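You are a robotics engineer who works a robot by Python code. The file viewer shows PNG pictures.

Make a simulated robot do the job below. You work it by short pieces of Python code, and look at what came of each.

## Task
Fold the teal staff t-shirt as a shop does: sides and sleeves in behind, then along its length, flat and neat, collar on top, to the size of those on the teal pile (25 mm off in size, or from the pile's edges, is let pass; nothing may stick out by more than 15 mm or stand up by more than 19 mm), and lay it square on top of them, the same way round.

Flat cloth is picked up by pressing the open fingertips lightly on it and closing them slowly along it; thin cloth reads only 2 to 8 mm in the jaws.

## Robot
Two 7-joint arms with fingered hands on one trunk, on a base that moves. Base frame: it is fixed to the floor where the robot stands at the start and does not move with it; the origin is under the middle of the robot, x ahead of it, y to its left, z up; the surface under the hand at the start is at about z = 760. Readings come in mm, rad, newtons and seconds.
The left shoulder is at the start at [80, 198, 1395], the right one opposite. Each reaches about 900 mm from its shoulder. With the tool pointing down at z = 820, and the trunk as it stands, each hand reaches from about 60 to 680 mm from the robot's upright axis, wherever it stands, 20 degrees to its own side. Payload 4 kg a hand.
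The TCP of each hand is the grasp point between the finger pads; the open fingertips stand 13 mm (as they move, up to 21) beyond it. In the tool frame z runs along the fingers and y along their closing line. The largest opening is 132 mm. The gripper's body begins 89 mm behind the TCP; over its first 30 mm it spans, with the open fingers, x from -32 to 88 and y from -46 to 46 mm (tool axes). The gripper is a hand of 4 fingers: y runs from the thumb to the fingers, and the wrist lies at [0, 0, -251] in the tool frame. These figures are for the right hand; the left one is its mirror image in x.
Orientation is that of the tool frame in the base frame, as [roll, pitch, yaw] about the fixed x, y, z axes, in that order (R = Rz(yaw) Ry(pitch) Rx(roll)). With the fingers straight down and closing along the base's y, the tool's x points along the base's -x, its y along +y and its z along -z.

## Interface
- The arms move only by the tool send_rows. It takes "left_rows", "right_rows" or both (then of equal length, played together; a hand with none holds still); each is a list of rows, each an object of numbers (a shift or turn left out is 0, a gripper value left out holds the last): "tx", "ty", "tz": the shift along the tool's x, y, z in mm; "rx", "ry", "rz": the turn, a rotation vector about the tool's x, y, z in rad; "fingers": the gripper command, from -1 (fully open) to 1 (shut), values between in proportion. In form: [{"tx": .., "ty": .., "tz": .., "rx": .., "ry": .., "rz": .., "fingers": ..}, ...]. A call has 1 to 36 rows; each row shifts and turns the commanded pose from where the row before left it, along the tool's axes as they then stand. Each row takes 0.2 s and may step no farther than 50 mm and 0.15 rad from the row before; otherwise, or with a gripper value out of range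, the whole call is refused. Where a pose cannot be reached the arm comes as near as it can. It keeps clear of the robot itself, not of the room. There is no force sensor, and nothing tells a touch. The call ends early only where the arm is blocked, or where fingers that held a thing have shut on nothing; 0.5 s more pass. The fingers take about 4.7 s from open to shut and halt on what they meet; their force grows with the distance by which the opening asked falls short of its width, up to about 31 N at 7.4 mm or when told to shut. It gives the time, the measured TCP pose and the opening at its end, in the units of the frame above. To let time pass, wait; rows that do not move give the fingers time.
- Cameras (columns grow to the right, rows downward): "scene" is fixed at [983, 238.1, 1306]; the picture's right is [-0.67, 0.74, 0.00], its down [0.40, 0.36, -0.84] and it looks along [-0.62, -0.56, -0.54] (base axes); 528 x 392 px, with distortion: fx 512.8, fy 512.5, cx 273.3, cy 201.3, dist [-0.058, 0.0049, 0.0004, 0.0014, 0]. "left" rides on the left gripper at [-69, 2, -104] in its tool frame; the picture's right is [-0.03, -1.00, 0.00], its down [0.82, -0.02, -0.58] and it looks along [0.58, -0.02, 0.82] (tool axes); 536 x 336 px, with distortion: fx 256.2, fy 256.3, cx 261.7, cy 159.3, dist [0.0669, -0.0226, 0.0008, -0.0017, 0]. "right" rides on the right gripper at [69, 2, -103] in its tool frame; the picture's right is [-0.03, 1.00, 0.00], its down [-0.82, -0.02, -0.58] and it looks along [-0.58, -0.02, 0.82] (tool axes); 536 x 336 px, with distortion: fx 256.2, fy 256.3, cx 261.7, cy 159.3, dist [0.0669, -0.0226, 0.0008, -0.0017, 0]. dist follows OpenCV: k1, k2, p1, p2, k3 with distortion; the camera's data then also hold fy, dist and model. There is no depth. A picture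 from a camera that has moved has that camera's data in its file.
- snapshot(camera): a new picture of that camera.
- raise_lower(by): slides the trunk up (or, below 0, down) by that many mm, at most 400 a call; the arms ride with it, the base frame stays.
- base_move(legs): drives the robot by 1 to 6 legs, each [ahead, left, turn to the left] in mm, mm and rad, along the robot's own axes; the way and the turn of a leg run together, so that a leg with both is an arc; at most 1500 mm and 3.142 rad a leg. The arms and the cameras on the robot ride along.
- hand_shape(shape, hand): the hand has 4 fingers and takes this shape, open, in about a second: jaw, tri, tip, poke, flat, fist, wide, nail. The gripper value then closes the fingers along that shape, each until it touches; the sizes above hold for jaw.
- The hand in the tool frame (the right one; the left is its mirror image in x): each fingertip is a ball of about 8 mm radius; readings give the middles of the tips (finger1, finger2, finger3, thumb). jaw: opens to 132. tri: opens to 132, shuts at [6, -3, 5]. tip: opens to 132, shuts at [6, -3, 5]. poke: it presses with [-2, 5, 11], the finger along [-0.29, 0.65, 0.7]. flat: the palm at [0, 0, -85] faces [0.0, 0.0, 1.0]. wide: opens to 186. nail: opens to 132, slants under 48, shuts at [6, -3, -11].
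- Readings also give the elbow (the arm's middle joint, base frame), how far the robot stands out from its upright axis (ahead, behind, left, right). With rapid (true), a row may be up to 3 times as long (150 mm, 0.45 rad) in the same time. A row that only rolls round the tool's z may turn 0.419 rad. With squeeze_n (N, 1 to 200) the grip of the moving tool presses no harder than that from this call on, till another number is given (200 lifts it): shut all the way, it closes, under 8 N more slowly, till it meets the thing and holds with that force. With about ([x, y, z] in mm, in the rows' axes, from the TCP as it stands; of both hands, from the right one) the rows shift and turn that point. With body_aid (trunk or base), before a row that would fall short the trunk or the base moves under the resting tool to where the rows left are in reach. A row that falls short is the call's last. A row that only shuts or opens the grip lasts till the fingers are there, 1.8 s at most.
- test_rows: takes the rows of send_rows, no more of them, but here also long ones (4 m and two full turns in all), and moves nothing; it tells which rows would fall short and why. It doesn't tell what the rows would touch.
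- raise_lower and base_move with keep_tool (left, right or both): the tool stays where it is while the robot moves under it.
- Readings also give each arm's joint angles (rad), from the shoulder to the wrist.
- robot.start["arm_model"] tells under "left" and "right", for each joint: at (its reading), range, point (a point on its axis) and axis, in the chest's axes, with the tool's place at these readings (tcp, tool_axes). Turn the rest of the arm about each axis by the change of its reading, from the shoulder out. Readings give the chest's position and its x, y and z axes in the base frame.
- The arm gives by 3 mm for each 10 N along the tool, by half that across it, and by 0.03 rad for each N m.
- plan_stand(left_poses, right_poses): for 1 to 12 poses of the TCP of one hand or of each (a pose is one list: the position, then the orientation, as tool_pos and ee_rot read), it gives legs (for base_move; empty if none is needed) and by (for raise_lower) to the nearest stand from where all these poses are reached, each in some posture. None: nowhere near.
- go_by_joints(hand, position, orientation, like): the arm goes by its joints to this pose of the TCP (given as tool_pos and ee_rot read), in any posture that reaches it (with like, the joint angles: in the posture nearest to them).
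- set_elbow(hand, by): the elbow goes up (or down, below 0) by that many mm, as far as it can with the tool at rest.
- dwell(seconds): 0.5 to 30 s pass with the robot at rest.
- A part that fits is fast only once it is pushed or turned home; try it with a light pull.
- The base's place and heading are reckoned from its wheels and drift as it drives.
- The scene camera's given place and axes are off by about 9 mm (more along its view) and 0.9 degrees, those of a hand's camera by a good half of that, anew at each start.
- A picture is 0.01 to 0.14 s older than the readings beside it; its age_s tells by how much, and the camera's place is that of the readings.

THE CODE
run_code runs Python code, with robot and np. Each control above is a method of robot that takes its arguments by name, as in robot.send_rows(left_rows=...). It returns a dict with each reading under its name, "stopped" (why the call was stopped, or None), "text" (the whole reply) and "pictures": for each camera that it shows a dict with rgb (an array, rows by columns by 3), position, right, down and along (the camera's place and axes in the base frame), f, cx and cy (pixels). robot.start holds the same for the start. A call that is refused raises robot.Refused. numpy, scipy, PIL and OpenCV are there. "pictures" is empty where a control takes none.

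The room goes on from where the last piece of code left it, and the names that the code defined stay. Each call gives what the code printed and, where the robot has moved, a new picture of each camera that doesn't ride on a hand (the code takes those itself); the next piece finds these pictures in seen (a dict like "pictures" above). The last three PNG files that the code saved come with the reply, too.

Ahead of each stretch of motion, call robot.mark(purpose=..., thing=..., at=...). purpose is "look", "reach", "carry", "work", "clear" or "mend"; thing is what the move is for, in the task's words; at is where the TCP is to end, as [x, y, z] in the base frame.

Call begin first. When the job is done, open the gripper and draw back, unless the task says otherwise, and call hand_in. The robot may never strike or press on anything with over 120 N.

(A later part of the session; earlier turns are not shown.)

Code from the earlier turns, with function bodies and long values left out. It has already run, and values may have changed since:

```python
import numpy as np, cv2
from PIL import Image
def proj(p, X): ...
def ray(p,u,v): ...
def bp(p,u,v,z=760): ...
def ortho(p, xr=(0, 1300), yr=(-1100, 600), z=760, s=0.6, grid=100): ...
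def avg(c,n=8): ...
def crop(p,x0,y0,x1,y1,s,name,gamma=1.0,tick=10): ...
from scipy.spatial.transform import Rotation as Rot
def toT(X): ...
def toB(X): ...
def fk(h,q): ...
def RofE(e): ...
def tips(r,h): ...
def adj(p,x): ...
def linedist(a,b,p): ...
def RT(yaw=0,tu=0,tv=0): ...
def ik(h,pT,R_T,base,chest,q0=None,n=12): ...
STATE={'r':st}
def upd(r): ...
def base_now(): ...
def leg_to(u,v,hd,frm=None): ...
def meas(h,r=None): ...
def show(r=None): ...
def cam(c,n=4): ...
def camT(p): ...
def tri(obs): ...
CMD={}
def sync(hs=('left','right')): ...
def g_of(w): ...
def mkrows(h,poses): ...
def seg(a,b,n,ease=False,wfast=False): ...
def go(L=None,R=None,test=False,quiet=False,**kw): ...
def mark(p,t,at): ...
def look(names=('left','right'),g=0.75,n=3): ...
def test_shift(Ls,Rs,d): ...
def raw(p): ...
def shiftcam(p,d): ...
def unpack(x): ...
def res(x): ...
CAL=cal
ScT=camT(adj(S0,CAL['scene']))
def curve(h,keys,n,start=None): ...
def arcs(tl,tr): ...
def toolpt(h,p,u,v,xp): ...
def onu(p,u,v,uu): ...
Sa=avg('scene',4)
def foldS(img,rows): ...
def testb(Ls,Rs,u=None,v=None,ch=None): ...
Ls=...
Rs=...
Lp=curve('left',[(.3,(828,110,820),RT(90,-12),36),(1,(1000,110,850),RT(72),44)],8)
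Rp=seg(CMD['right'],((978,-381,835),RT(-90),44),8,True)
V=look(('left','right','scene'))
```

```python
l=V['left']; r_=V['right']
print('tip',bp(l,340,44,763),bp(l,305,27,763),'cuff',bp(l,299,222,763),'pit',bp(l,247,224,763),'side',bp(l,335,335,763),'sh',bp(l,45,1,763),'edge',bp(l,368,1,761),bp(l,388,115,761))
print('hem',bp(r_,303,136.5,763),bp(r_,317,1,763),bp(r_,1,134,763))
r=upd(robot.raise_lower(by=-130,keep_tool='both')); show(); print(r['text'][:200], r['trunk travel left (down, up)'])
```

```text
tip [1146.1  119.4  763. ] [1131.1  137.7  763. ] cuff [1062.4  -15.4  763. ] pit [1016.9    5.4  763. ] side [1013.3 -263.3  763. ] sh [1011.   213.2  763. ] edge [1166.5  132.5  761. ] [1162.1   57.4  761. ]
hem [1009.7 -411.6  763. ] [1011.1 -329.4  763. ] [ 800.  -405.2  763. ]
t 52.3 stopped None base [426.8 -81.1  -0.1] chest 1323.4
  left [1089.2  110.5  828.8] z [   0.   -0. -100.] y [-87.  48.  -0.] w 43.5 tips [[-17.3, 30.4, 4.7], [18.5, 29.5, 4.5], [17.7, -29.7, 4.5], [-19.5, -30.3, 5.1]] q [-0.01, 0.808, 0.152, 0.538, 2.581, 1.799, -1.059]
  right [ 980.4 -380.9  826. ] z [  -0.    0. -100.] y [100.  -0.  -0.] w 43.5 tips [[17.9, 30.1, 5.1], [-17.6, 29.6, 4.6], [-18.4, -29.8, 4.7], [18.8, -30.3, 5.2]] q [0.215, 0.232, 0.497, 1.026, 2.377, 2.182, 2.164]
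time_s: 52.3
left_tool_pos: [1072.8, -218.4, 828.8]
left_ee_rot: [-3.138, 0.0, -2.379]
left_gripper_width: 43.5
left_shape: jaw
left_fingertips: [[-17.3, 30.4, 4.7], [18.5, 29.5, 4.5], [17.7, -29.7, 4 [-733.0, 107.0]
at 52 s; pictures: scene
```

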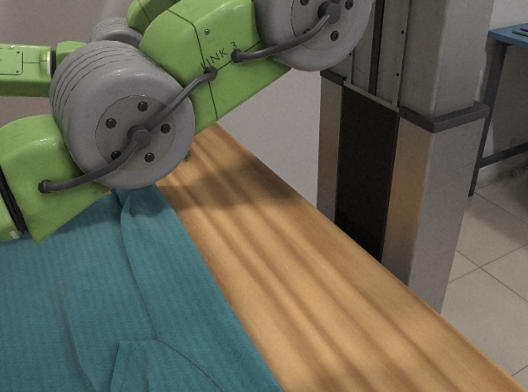

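```python
print(r['text'][-500:])
sync()
mark('reach','far sleeve and hem corner of the teal t-shirt',(1099,110,774))
go(seg(CMD['left'],((1098,110.5,835),RT(58),44),2),seg(CMD['right'],((975,-381,835),RT(-90),44),2),quiet=True)
r=upd(robot.raise_lower(by=-50)); show()
```

```text
5.1], [-17.6, 29.6, 4.6], [-18.4, -29.8, 4.7], [18.8, -30.3, 5.2]]
right_joint angles: [0.215, 0.232, 0.497, 1.026, 2.377, 2.182, 2.164]
right_elbow: [553.0, -503.0, 1059.0]
right hand out of reach, approached as far as the arm can: row 1
trunk travel left (down, up): [-733.0, 107.0]
robot x, y, heading: [383.4, -204.4, -0.303]
stands out: [740.0, 280.0, 280.0, 360.0]
chest position: [384.5, -205.1, 1323.4]
chest axes: [[0.9552, -0.2961, -0.0033], [0.2961, 0.9552, 0.0003], [0.003, -0.0013, 1.0]]
t 54.4 stopped None base [426.8 -81.1  -0.1] chest 1273.3
  left [1097.8  110.5  785.6] z [   0.   -0. -100.] y [-85.  53.  -0.] w 43.5 tips [[-17.3, 30.4, 4.7], [18.5, 29.5, 4.5], [17.7, -29.7, 4.5], [-19.5, -30.3, 5.1]] q [-0.01, 0.895, 0.094, 0.478, 2.599, 1.763, -1.096]
  right [ 974.2 -381.2  785.7] z [  -0.    0. -100.] y [100.  -0.  -0.] w 43.5 tips [[17.9, 30.1, 5.1], [-17.6, 29.6, 4.6], [-18.4, -29.8, 4.7], [18.8, -30.3, 5.2]] q [0.218, 0.197, 0.541, 1.051, 2.346, 2.234, 2.129]
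at 54 s; pictures: scene
```

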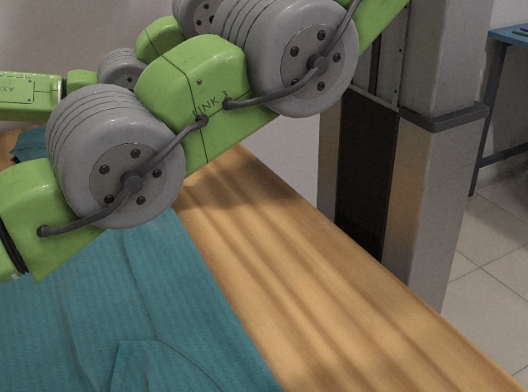

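```python
sync()
go(seg(CMD['left'],((1099,110.5,773.5),RT(58),44),3),seg(CMD['right'],((975,-381,773.5),RT(-90),44),3))
V=look()
```

```text
t 55.3 stopped None base [426.8 -81.1  -0.1] chest 1273.5
  left [1099.6  110.3  776.7] z [   0.   -0. -100.] y [-85.  53.  -0.] w 43.9 tips [[-17.3, 30.4, 4.7], [18.5, 29.5, 4.5], [17.7, -29.7, 4.5], [-19.5, -30.3, 5.1]] q [-0.01, 0.974, 0.009, 0.422, 2.635, 1.676, -1.056]
  right [ 976.2 -380.7  775.8] z [   0.   -0. -100.] y [100.  -0.   0.] w 43.9 tips [[17.9, 30.1, 5.1], [-17.6, 29.6, 4.6], [-18.4, -29.8, 4.7], [18.8, -30.3, 5.2]] q [0.215, 0.218, 0.503, 1.035, 2.374, 2.185, 2.161]
   err left [ 0.6 -0.2  3.2] [-0.1 -0.2  0. ]
   err right [1.2 0.3 2.3] [-0.  -0.1 -0.1]
at 55 s; pictures: scene, left.png, right.png
```

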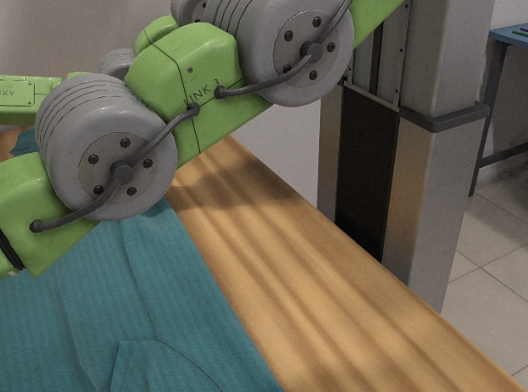

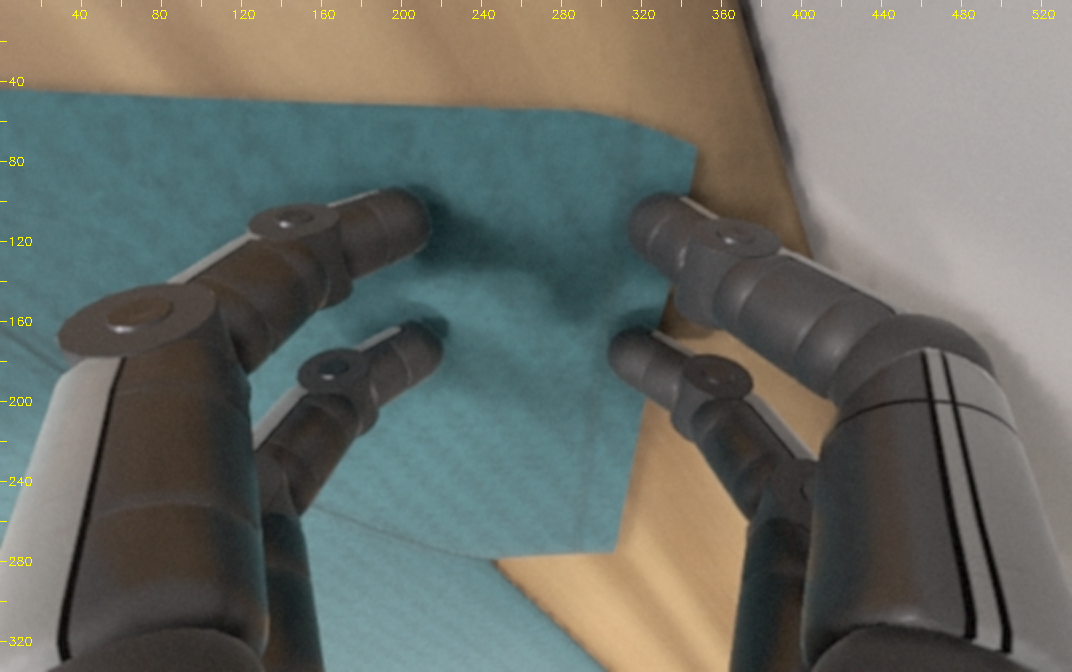

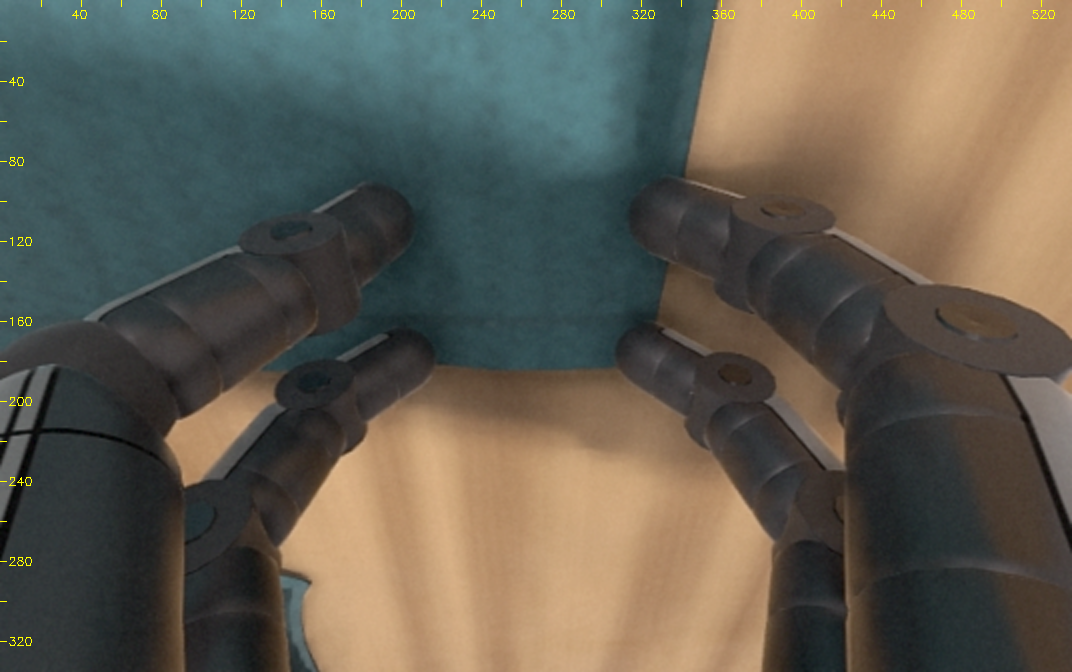

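```python
Lp=seg(CMD['left'],((1101,116,774),RT(58),24),5); Rp=seg(CMD['right'],((960,-381,773.5),RT(-90),24),5)
Lp+=seg(Lp[-1],((1101,116,774),RT(58),0),4)+[((1101,116,774),RT(58),0)]; Rp+=seg(Rp[-1],((958,-381,773.5),RT(-90),0),4)+[((958,-381,773.5),RT(-90),0)]
go(Lp,Rp); V=look(('left','right','scene'))
```

```text
t 58.7 stopped None base [426.8 -81.1  -0.1] chest 1273.3
  left [1102.4  115.3  774.4] z [   0.   -0. -100.] y [-85.  53.  -0.] w 12.6 tips [[-18.2, 8.3, 1.8], [18.2, 8.1, 2.0], [17.5, -7.8, 1.7], [-18.7, -8.8, 2.8]] q [-0.002, 1.03, -0.044, 0.384, 2.656, 1.63, -1.047]
  right [ 959.1 -380.9  773.7] z [  -0.    0. -100.] y [100.  -0.  -0.] w 11.2 tips [[17.7, 6.6, 1.7], [-18.0, 8.1, 1.8], [-18.2, -6.7, 2.1], [17.7, -8.3, 2.7]] q [0.225, 0.141, 0.539, 1.096, 2.356, 2.218, 2.133]
   err left [ 1.4 -0.7  0.4] [-0.1 -0.2  0. ]
   err right [1.1 0.1 0.2] [ 0.1  0.  -0.1]
at 61 s; pictures: scene, left.png, right.png, scene.png
```

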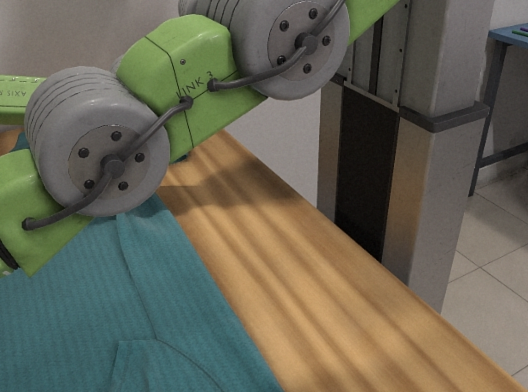

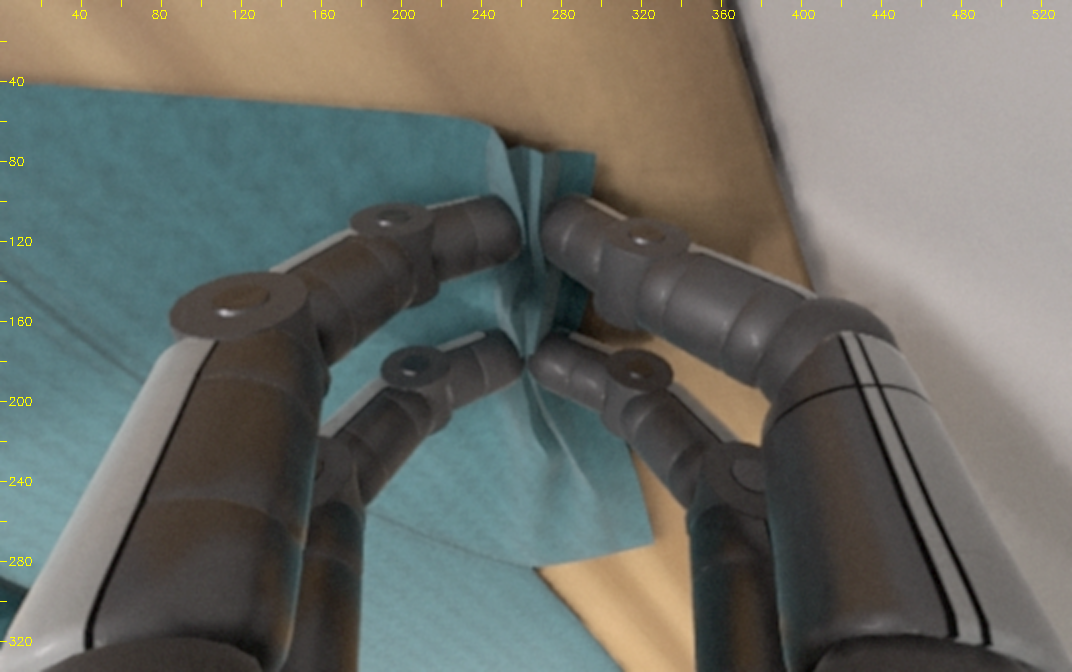

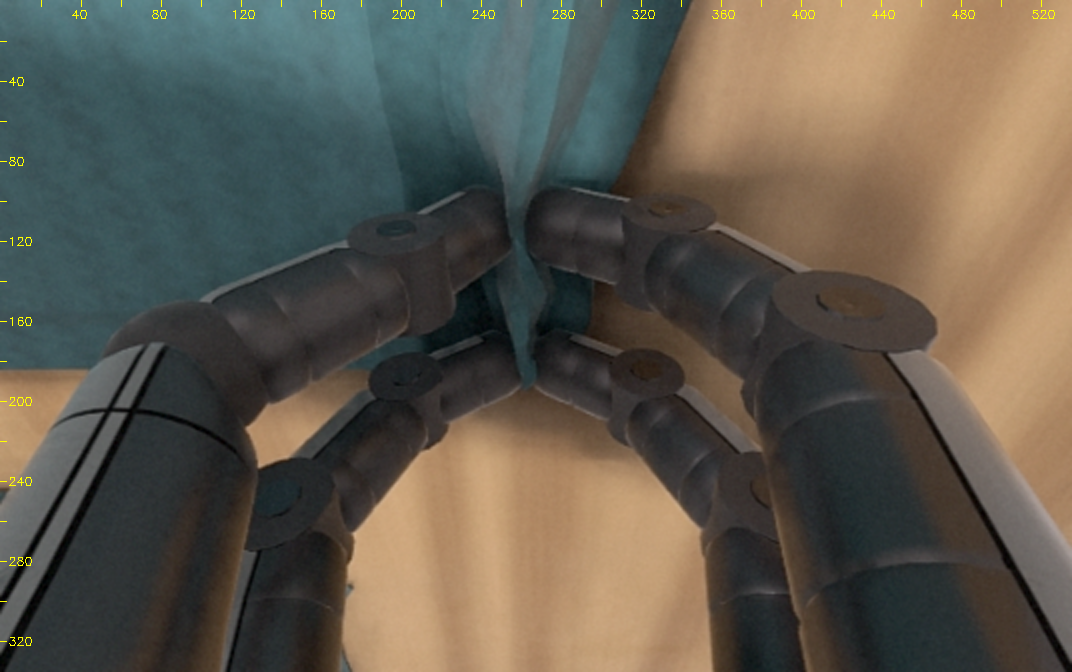

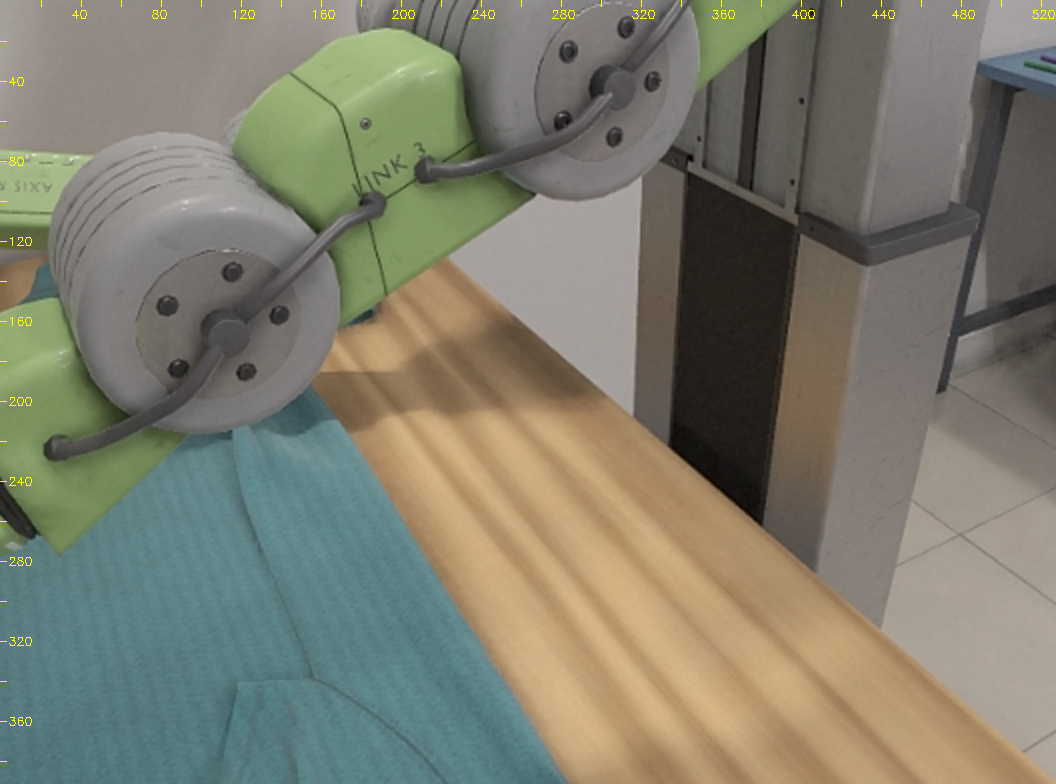

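```python
mark('work','fold the far side and sleeve in',(765,130,792))
Lp=curve('left',[(.2,(1085,116,830),RT(62),0),(.4,(1025,118,890),RT(72,3),0),(.6,(935,122,915),RT(88,10),0),(.8,(840,126,880),RT(105,20),0),(1,(768,130,796),RT(116,28),0)],20)
Rp=curve('right',[(.2,(955,-381,805),RT(-90),0),(.4,(938,-380,822),RT(-91,3),0),(.6,(910,-379,828),RT(-92,10),0),(.8,(878,-378,816),RT(-94,18),0),(1,(856,-376,794),RT(-95,25),0)],20)
t=go(Lp,Rp,test=True)
if 'every row' in t['text']:
    go(Lp[:5],Rp[:5]); V=look()
```

```text
left hand would fall short: row 19, 20 (row 19: the arm would meet the robot's body; short by 12.0 mm and 0.017 rad; the last pose is in reach with the trunk moved by 50.0 mm; with body_aid the robot looks for a place from which the rows are in reach)
left fingertips at the last pose, as now bent (base frame): [[763.0, -89.0, 788.0], [766.0, -124.0, 795.0], [780.0, -121.0, 802.0], [778.0, -85.0, 794.0]]
right fingertips at the last pose, as now bent (base frame): [[720.0, -600.0, 795.0], [707.0, -634.0, 794.0], [694.0, -628.0, 788.0], [707.0, -595.0, 788.0]]
at 61 s; pictures: scene
```

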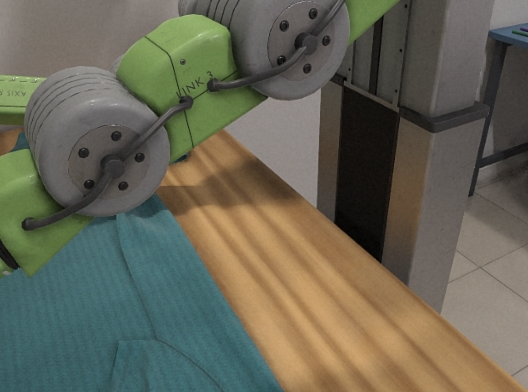

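```python
for ch in (1313,1323,1343): testb(Lp[4:],Rp[4:],ch=ch)
go(seg(CMD['left'],((1088,116,783),RT(60),0),2),seg(CMD['right'],((950,-381,778),RT(-90),0),2),quiet=True)
upd(robot.raise_lower(by=45)); show(); sync(); V=look()
```

```text
(427, -81, 1313) [ 0.   0.  39.7] ["left hand would fall short: row 15, 16 (row 15: the arm would meet the robot's body; short by 17.0 mm and 0.035 rad; the last pose is in reach with the trunk moved by 100.0 mm; with body_aid the robot looks for a place from which the rows are in reach)"]
(427, -81, 1323) [ 0.   0.  49.7] ["left hand would fall short: row 15, 16 (row 15: the arm would meet the robot's body; short by 17.0 mm and 0.035 rad; the last pose is in reach with the trunk moved by 100.0 mm; with body_aid the robot looks for a place from which the rows are in reach)"]
(427, -81, 1343) [ 0.   0.  69.7] ["left hand would fall short: row 15, 16 (row 15: the arm would meet the robot's body; short by 18.0 mm and 0.035 rad; the last pose is in reach with the trunk moved by 50.0 mm; with body_aid the robot looks for a place from which the rows are in reach)"]
t 63.3 stopped None base [426.8 -81.   -0.1] chest 1319.2
  left [1086.1  115.6  828.7] z [  -0.   -0. -100.] y [-86.  50.   0.] w 12.6 tips [[-18.2, 8.3, 1.8], [18.2, 8.1, 2.0], [17.5, -7.8, 1.7], [-18.7, -8.8, 2.8]] q [-0.002, 0.777, 0.195, 0.546, 2.566, 1.834, -1.107]
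  right [ 950.8 -380.7  822.8] z [  -0.    0. -100.] y [100.  -0.  -0.] w 11.2 tips [[17.7, 6.6, 1.7], [-18.0, 8.1, 1.8], [-18.2, -6.7, 2.1], [17.7, -8.3, 2.7]] q [0.229, 0.103, 0.56, 1.134, 2.334, 2.253, 2.107]
at 64 s; pictures: scene, left.png, right.png
```

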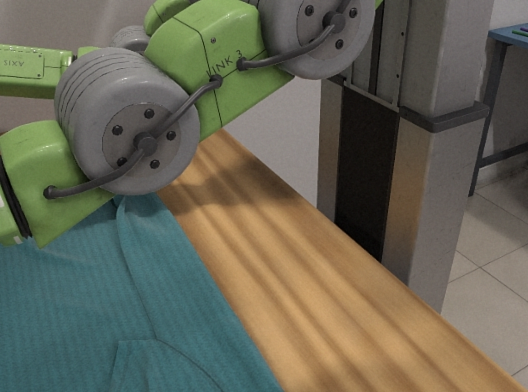

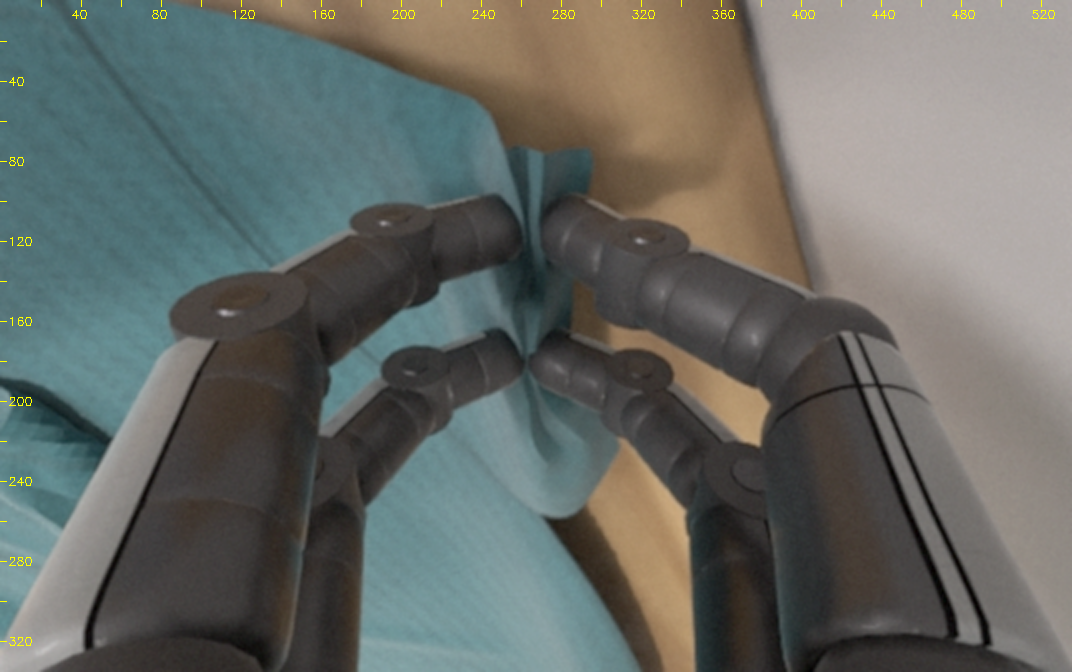

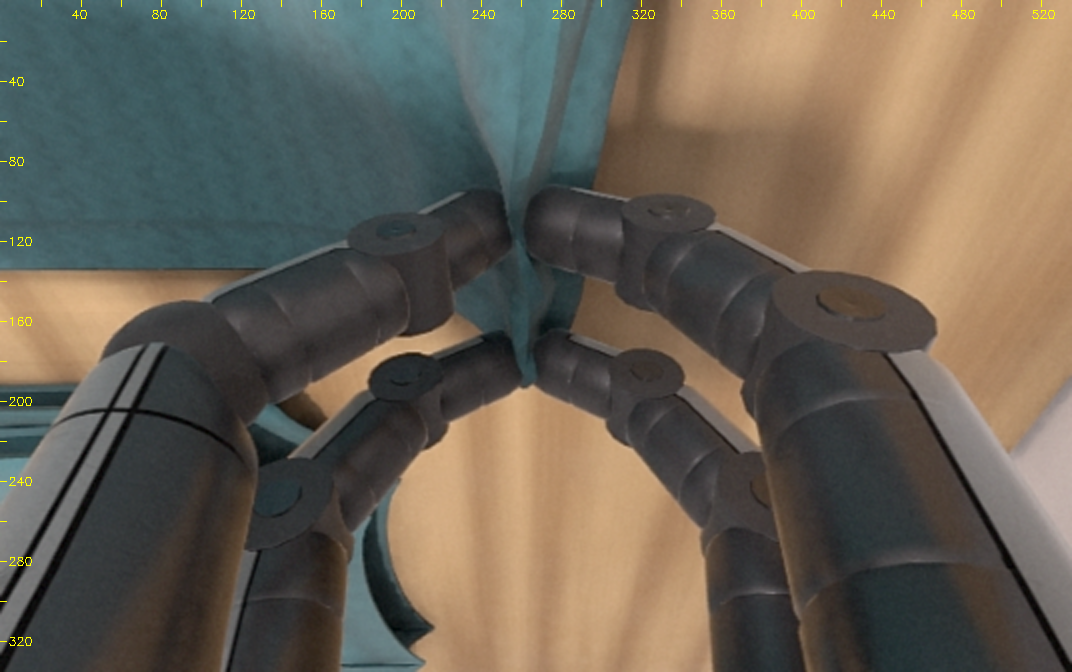

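```python
def test_at(base,ch,Ls,Rs,ret=False):
    b=base_now(); c0=STATE['r']['chest position'][2]
    Rz=Rot.from_euler('z',np.radians(b[2]-base[2])).as_matrix()
    f=lambda S:[(Rz@(np.array(p,float)-[base[0],base[1],ch])+[b[0],b[1],c0],Rz@Rm,w) for p,Rm,w in S]
    a={}
    if Ls: a['left_rows']=mkrows('left',f(Ls))
    if Rs: a['right_rows']=mkrows('right',f(Rs))
    t=robot.test_rows(**a)['text']; o=[l[:150] for l in t.split('\n') if 'fingertips' not in l]
    if ret: return o
    print(base,ch,o)
def lead(base,yl,yr,z=900):
    Rz=Rot.from_euler('z',np.radians(base[2])).as_matrix(); c=np.array([base[0],base[1],0])
    return [(Rz@[480,200,z]+c,RT(yl),44)],[(Rz@[480,-200,z]+c,RT(yr),44)]
print('Y start')
for base in [(400,-480,0),(360,-480,0),(360,-480,20),(320,-500,0),(400,-400,0)]:
  for yl,yr in [(180,0),(0,0),(180,-180)]:
    a,b=lead(base,yl*.75+22,yr*.75-22)
    print(yl,yr,end=' '); test_at(base,1390,a+[((675,-377,830),RT(yl),44),((675,-377,776),RT(yl),44)],b+[((870,-385,830),RT(yr),44),((870,-385,776),RT(yr),44)])
```

```text
Y start
180 0 (400, -480, 0) 1390 ['every row is in reach']
0 0 (400, -480, 0) 1390 ['every row is in reach']
180 -180 (400, -480, 0) 1390 ['right hand would fall short: row 1, 2, 3 (row 1: joint 7 at its end (1 is at the shoulder); short by 20.0 mm and 0.227 rad; another posture of the arm']
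180 0 (360, -480, 0) 1390 ['every row is in reach']
0 0 (360, -480, 0) 1390 ['every row is in reach']
180 -180 (360, -480, 0) 1390 ['right hand would fall short: row 1, 2, 3 (row 1: joint 7 at its end (1 is at the shoulder); short by 20.0 mm and 0.227 rad; another posture of the arm']
180 0 (360, -480, 20) 1390 ['every row is in reach']
0 0 (360, -480, 20) 1390 ['every row is in reach']
180 -180 (360, -480, 20) 1390 ['right hand would fall short: row 1, 2, 3 (row 1: joint 7 at its end (1 is at the shoulder); short by 39.0 mm and 0.541 rad; another posture of the arm']
180 0 (320, -500, 0) 1390 ['right hand would fall short: row 3 (row 3: the arm is stretched; short by 43.0 mm and 0.0 rad; the last pose is in reach with the trunk moved by -50.0']
0 0 (320, -500, 0) 1390 ['right hand would fall short: row 3 (row 3: the arm is stretched; short by 43.0 mm and 0.0 rad; the last pose is in reach with the trunk moved by -50.0']
180 -180 (320, -500, 0) 1390 ['right hand would fall short: row 1, 2, 3 (row 1: joint 7 at its end (1 is at the shoulder); short by 20.0 mm and 0.227 rad; the last pose is in reach ']
180 0 (400, -400, 0) 1390 ['every row is in reach']
0 0 (400, -400, 0) 1390 ['every row is in reach']
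180 -180 (400, -400, 0) 1390 ['right hand would fall short: row 1, 2, 3 (row 1: joint 7 at its end (1 is at the shoulder); short by 20.0 mm and 0.227 rad; another posture of the arm']
at 64 s; pictures: scene
```

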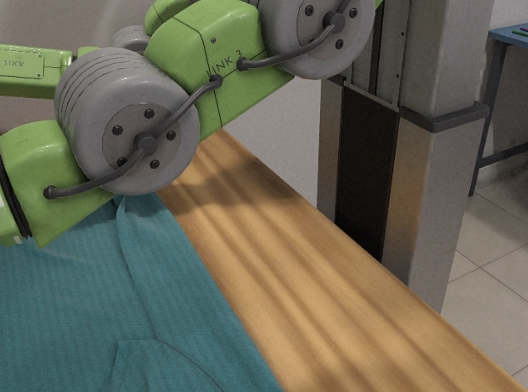

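```python
def tst(base,ch,Lk,Rk,yl=180,yr=0):
    a,b=lead(base,yl*.75+22,yr*.75-22)
    test_at(base,ch,a+[(p,RT(yl,*t),44) for p,t in Lk],b+[(p,RT(yr,*t),44) for p,t in Rk])
print('Y start')
for v in (-350,-300,-250,-180): tst((400,v,0),1390,[((675,-377,776),(0,0))],[((870,-385,776),(0,0))])
print('Y end')
for base in [(400,-10,0),(380,-10,20),(360,-30,35)]:
  for ch in (1390,1320): tst(base,ch,[((700,100,900),(0,-10)),((706,259,795),(0,-20))],[((890,100,900),(0,-10)),((896,250,795),(0,-20))])
print('X end')
for base in [(400,-10,0),(380,-10,-20)]:
  for tl,tr in [(0,0),(-20,20),(-20,35)]: tst(base,1390,[((896,250,795),(0,tl))],[((706,259,795),(0,tr))])
print('pickup')
for base in [(400,-10,0),(380,-10,-20),(340,-10,-20),(400,-60,0),(400,-110,0)]: tst(base,1390,[((885,-45,780),(0,0))],[((690,-36,780),(0,0))])
```

```text
Y start
(400, -350, 0) 1390 ['every row is in reach']
(400, -300, 0) 1390 ['left hand would fall short: row 2 (row 2: the arm would meet the other arm; short by 36.0 mm and 0.035 rad; another posture of the arm reaches the las']
(400, -250, 0) 1390 ['left hand would fall short: row 2 (row 2: the arm would meet the other arm; short by 63.0 mm and 0.07 rad; another posture of the arm reaches the last']
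(400, -180, 0) 1390 ['left hand would fall short: row 2 (row 2: the arm would meet the other arm; short by 97.0 mm and 0.087 rad; another posture of the arm reaches the las']
Y end
(400, -10, 0) 1390 ['right hand would fall short: row 3 (row 3: the arm is stretched; short by 123.0 mm and 0.122 rad; no clear posture reaches the last pose from here; it']
(400, -10, 0) 1320 ['right hand would fall short: row 3 (row 3: the arm is stretched; short by 95.0 mm and 0.087 rad; no clear posture reaches the last pose from here; it ']
(380, -10, 20) 1390 ['right hand would fall short: row 3 (row 3: the arm is stretched; short by 72.0 mm and 0.052 rad; the last pose is in reach with the trunk moved by -25']
(380, -10, 20) 1320 ['right hand would fall short: row 3 (row 3: the arm is stretched; short by 41.0 mm and 0.035 rad; the last pose is in reach with the trunk moved by -15']
(360, -30, 35) 1390 ['right hand would fall short: row 3 (row 3: the arm is stretched; short by 49.0 mm and 0.035 rad; the last pose is in reach with the trunk moved by -15']
(360, -30, 35) 1320 ['right hand would fall short: row 3 (row 3: the arm is stretched; short by 17.0 mm and 0.017 rad; the last pose is in reach with the trunk moved by -50']
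X end
(400, -10, 0) 1390 ['right hand would fall short: row 2 (row 2: the arm would meet the other arm; short by 134.0 mm and 0.105 rad; another posture of the arm reaches the l']
(400, -10, 0) 1390 ['right hand would fall short: row 2 (row 2: joint 5 at its end (1 is at the shoulder); short by 30.0 mm and 0.035 rad; another posture of the arm reach']
(400, -10, 0) 1390 ['right hand would fall short: row 2 (row 2: joint 3, 5 at its end (1 is at the shoulder); short by 186.0 mm and 0.279 rad; another posture of the arm r']
(380, -10, -20) 1390 ['right hand would fall short: row 2 (row 2: the arm would meet the other arm; short by 167.0 mm and 0.105 rad; the last pose is in reach with the trunk']
(380, -10, -20) 1390 ['right hand would fall short: row 2 (row 2: joint 5 at its end (1 is at the shoulder); short by 90.0 mm and 0.07 rad; another posture of the arm reache']
(380, -10, -20) 1390 ['right hand would fall short: row 2 (row 2: joint 5 at its end (1 is at the shoulder); short by 244.0 mm and 0.279 rad; another posture of the arm reac']
pickup
(400, -10, 0) 1390 ['every row is in reach']
(380, -10, -20) 1390 ['every row is in reach']
(340, -10, -20) 1390 ['right hand would fall short: row 2 (row 2: the arm would meet the other arm; short by 14.0 mm and 0.017 rad; another posture of the arm reaches the la']
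(400, -60, 0) 1390 ['left hand would fall short: row 2 (row 2: the arm would meet the other arm; short by 12.0 mm and 0.017 rad; another posture of the arm reaches the las', 'right hand would fall short: row 2 (row 2: the arm would meet the other arm; short by 28.0 mm and 0.035 rad; another posture of the arm reaches the la']
(400, -110, 0) 1390 ['left hand would fall short: row 2 (row 2: the arm would meet the other arm; short by 23.0 mm and 0.052 rad; another posture of the arm reaches the las', 'right hand would fall short: row 2 (row 2: the arm would meet the other arm; short by 44.0 mm and 0.052 rad; another posture of the arm reaches the la']
at 64 s; pictures: scene
```

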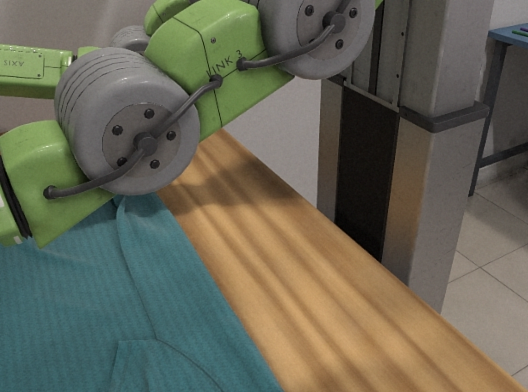

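```python
def arcs2(tl):
    Lp=curve('left',[(.25,(1025,118,890),RT(72,0),0),(.5,(935,122,915),RT(88,tl*.3),0),(.75,(840,126,880),RT(105,tl*.7),0),(1,(768,130,796),RT(116,tl),0)],16)
    Rp=curve('right',[(.25,(936,-380,827),RT(-91,3),0),(.5,(910,-379,829),RT(-92,10),0),(.75,(878,-378,816),RT(-94,18),0),(1,(856,-376,794),RT(-95,25),0)],16)
    return Lp,Rp
for tl in (20,15,10,5):
    Lp,Rp=arcs2(tl); Lx=[((750,130,792),RT(116,tl),0),((680,125,792),RT(116,-10),26)]; Rx=[((843,-376,792),RT(-95,25),0),((770,-376,792),RT(-95,0),26)]
    print(tl,end=' '); testb(Lp+Lx,Rp+Rx)
```

```text
20 (427, -81, 1319) [0. 0. 0.] ['every row is in reach']
15 (427, -81, 1319) [0. 0. 0.] ['every row is in reach']
10 (427, -81, 1319) [0. 0. 0.] ['every row is in reach']
5 (427, -81, 1319) [0. 0. 0.] ['every row is in reach']
at 64 s; pictures: scene
```

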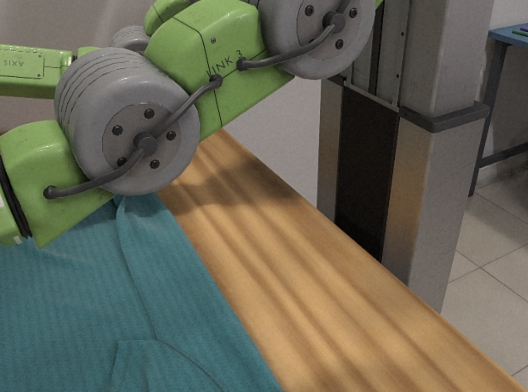

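```python
mark('work','fold the far side and sleeve in',(768,130,796))
Lp,Rp=arcs2(18); go(Lp,Rp); V=look(('left','right','scene'))
```

```text
t 68.5 stopped None base [426.8 -81.1  -0.1] chest 1319.2
  left [769.1 129.2 794.8] z [ 31.   1. -95.] y [-85. -44. -29.] w 12.2 tips [[-18.2, 8.3, 1.8], [17.7, 7.5, 1.9], [17.5, -9.2, 1.9], [-17.5, -9.1, 3.3]] q [0.056, -0.688, 0.396, 2.03, 2.632, 1.705, -0.119]
  right [ 856.1 -376.6  793. ] z [ 42.  -0. -91.] y [90. -9. 42.] w 10.5 tips [[17.7, 6.6, 1.7], [-18.6, 8.3, 2.4], [-18.2, -6.7, 2.1], [17.7, -8.3, 2.7]] q [0.379, -0.457, 0.431, 1.785, 2.819, 1.613, 2.367]
   err left [ 1.1 -0.8 -1.2] [ 0.4 -0.3  0.3]
   err right [ 0.1 -0.6 -1. ] [-0.2  0.  -0. ]
at 69 s; pictures: scene, left.png, right.png, scene.png
```

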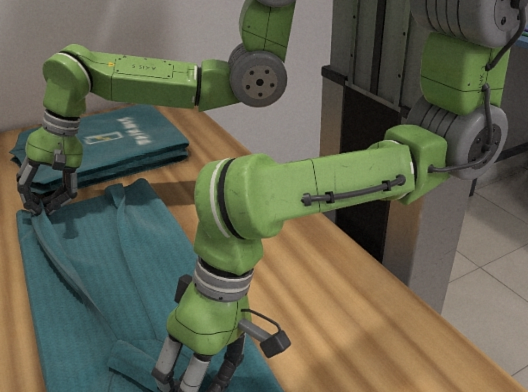

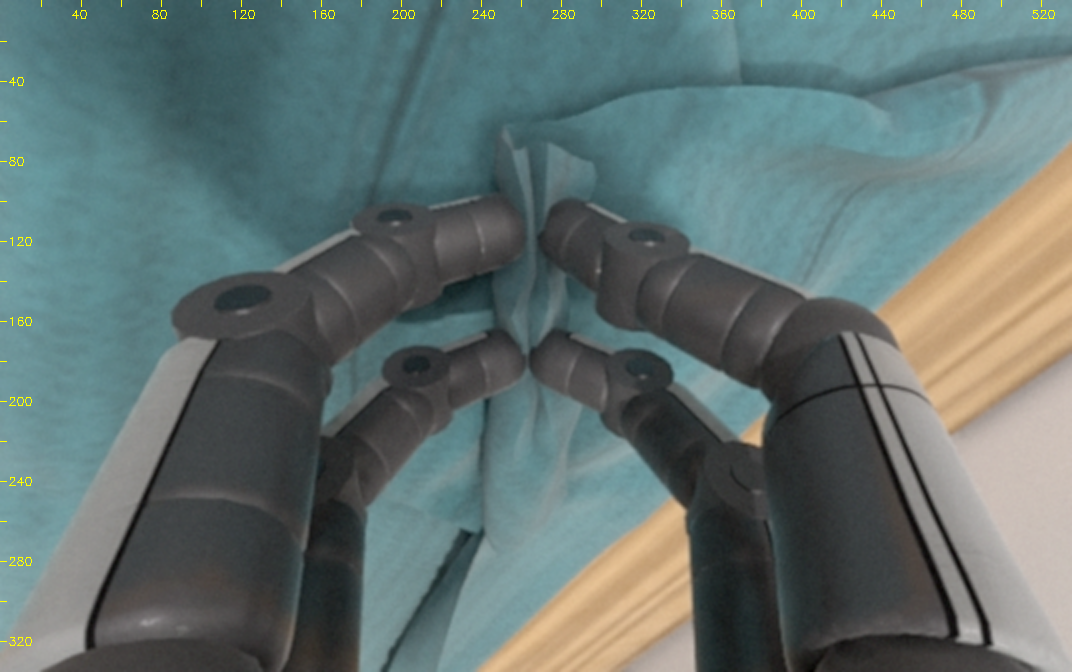

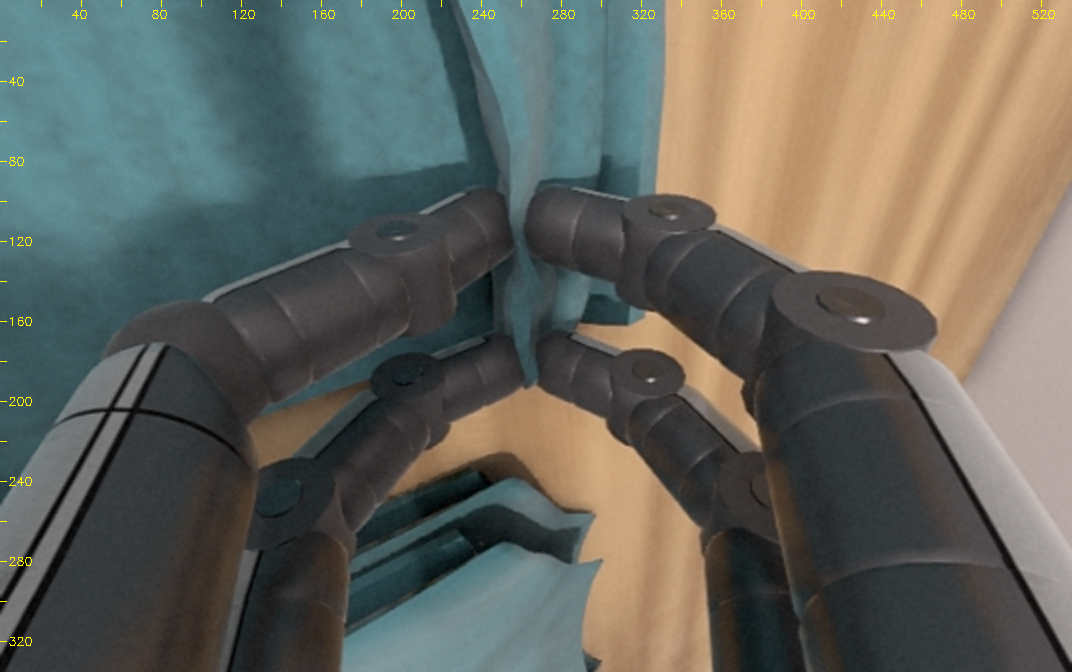

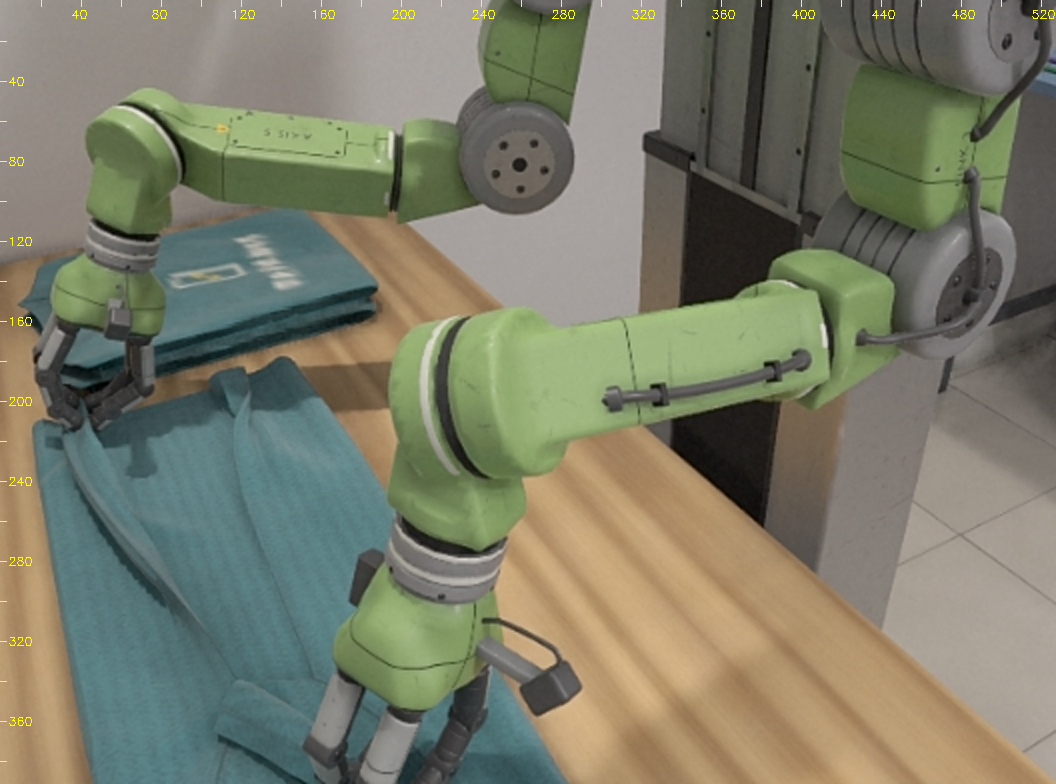

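```python
Sa=avg('scene',6)
def edgesS(img,rows,x0=0,x1=330,z=767):
    im=img['rgb'].astype(float); out=[]
    for y in rows:
        d=im[y,:,0]-im[y,:,2]; a=[];b=[]
        for x in range(max(x0,4),x1):
            if d[x-3:x].mean()<-5 and d[x+1:x+4].mean()>20 and d[x-1]<15<=d[x]: b.append(x-1+(15-d[x-1])/(d[x]-d[x-1]))
            if d[x-4:x-1].mean()>20 and d[x:x+3].mean()<-5 and d[x-1]>=15>d[x]: a.append(x-1+(d[x-1]-15)/(d[x-1]-d[x]))
        out.append((y,[bp(ScT,x,y,z)[:2].round() for x in a],[bp(ScT,x,y,z)[:2].round() for x in b]))
    return out
for o in edgesS(Sa,list(range(182,392,15))+[390]): print(o)
print('L far',bp(V['left'],535,72,768),bp(V['left'],437,152,768),bp(V['left'],340,247,768),bp(V['left'],238,335,768))
print('R far',bp(V['right'],332,1,768),bp(V['right'],327,95,768),bp(V['right'],321,158,768))
Image.fromarray(ortho(camT(adj(Sa,CAL['scene'])),(580,1000),(-470,260),766,1.5,50)).save('a.png')
```

```text
(182, [], [array([ 655., -395.])])
(197, [], [array([ 652., -328.])])
(212, [array([ 904., -416.])], [array([ 653., -269.])])
(227, [array([ 909., -364.])], [array([ 653., -215.])])
(242, [array([ 912., -315.])], [array([ 655., -166.])])
(257, [array([ 914., -269.])], [])
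(272, [array([ 915., -226.])], [])
(287, [array([ 917., -187.])], [])
(302, [array([ 918., -151.])], [])
(317, [array([ 919., -117.])], [array([747., -19.])])
(332, [array([921., -85.])], [])
(347, [array([922., -55.]), array([705.,  68.])], [array([665.,  91.])])
(362, [array([923., -26.])], [array([666., 118.])])
(377, [array([923.,   0.])], [array([668., 144.])])
(390, [array([924.,  22.])], [array([669., 166.])])
L far [945.  224.5 768. ] [936.3 149.  768. ] [946.9   7.5 768. ] [ 929.2 -231.7  768. ]
R far [ 910.6 -327.4  768. ] [ 910.4 -373.4  768. ] [ 907.6 -417.5  768. ]
at 69 s; pictures: a.png
```

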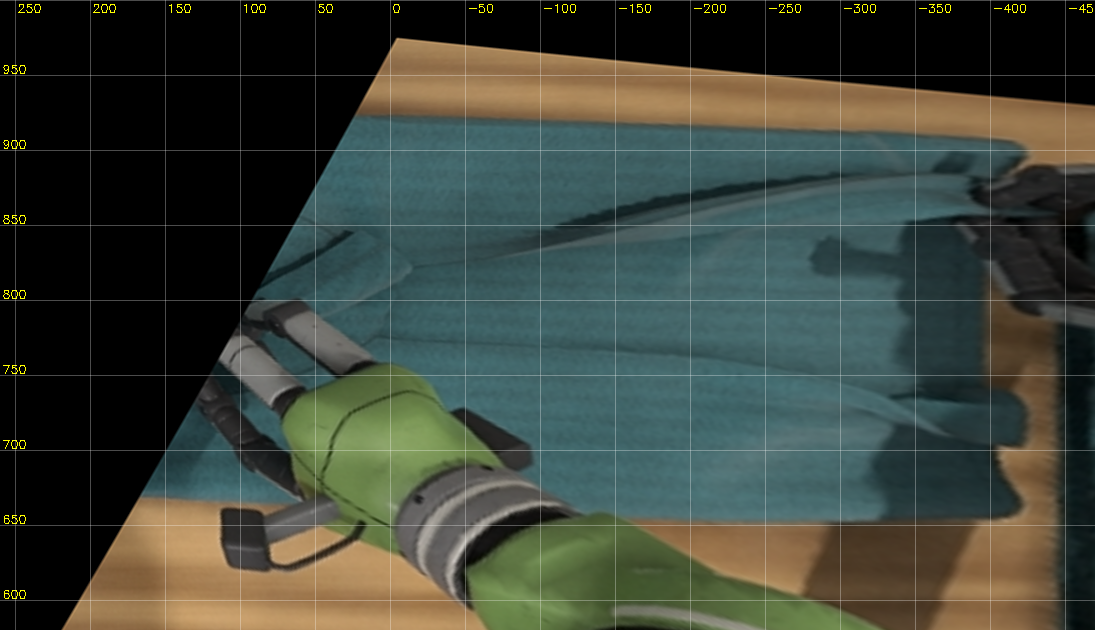

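```python
mark('mend','set the far fold to the width of the pile',(797,128,795))
Lp=curve('left',[(.25,(845,126,878),RT(105,12),0),(.5,(925,122,905),RT(92,6),0),(.75,(858,126,868),RT(106,14),0),(1,(799,129,795),RT(116,22),0)],18)
Rp=curve('right',[(.25,(888,-378,816),RT(-94,18),0),(.5,(925,-379,820),RT(-92,8),0),(.75,(902,-378,808),RT(-94,18),0),(1,(886,-377,790),RT(-95,27),0)],18)
t=go(Lp,Rp,test=True)
if 'every row' in t['text']:
    go(Lp,Rp); V=look(('left','right'))
    Sa=avg('scene',6)
    for o in edgesS(Sa,list(range(182,392,15))+[390]): print(o)
    Image.fromarray(ortho(camT(adj(Sa,CAL['scene'])),(580,1000),(-470,260),766,1.5,50)).save('a.png')
```

```text
every row is in reach
left fingertips at the last pose, as now bent (base frame): [[793.0, -99.0, 787.0], [798.0, -134.0, 793.0], [813.0, -132.0, 797.0], [809.0, -96.0, 791.0]]
right fingertips at the last pose, as now bent (base frame): [[747.0, -610.0, 792.0], [735.0, -644.0, 790.0], [722.0, -639.0, 784.0], [735.0, -605.0, 784.0]]
t 72.6 stopped None base [426.8 -81.1  -0.1] chest 1319.3
  left [800.1 128.5 794.5] z [ 38.   1. -93.] y [-83. -44. -34.] w 12.2 tips [[-18.2, 8.3, 1.8], [17.7, 7.5, 1.9], [17.5, -9.2, 1.9], [-17.5, -9.1, 3.3]] q [0.052, -0.623, 0.37, 1.993, 2.676, 1.618, -0.082]
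  right [ 886.7 -378.   789.6] z [ 46.  -0. -89.] y [88. -8. 46.] w 10.5 tips [[17.7, 6.6, 1.7], [-18.6, 8.3, 2.4], [-18.2, -6.7, 2.1], [17.7, -8.3, 2.7]] q [0.358, -0.377, 0.4, 1.721, 2.855, 1.541, 2.41]
   err left [ 1.1 -0.5 -0.5] [ 0.3 -0.1  0.2]
   err right [ 0.7 -1.  -0.4] [-0.2 -0.4  0.2]
(182, [array([ 882., -530.])], [array([ 655., -395.])])
(197, [], [])
(212, [], [array([ 653., -269.])])
(227, [array([ 925., -373.])], [array([ 652., -214.])])
(242, [array([ 927., -323.])], [array([ 670., -175.])])
(257, [array([ 930., -278.])], [array([ 689., -140.])])
(272, [array([ 931., -236.])], [])
(287, [array([ 933., -196.])], [])
(302, [array([ 935., -160.])], [])
(317, [array([ 935., -125.]), array([674.,  23.])], [array([662.,  29.])])
(332, [array([936., -93.])], [array([786.,  -9.])])
(347, [array([937., -63.])], [])
(362, [array([937., -34.])], [])
(377, [array([937.,  -7.])], [array([668., 144.])])
(390, [array([938.,  15.])], [array([669., 166.])])
at 73 s; pictures: scene, left.png, right.png, a.png
```

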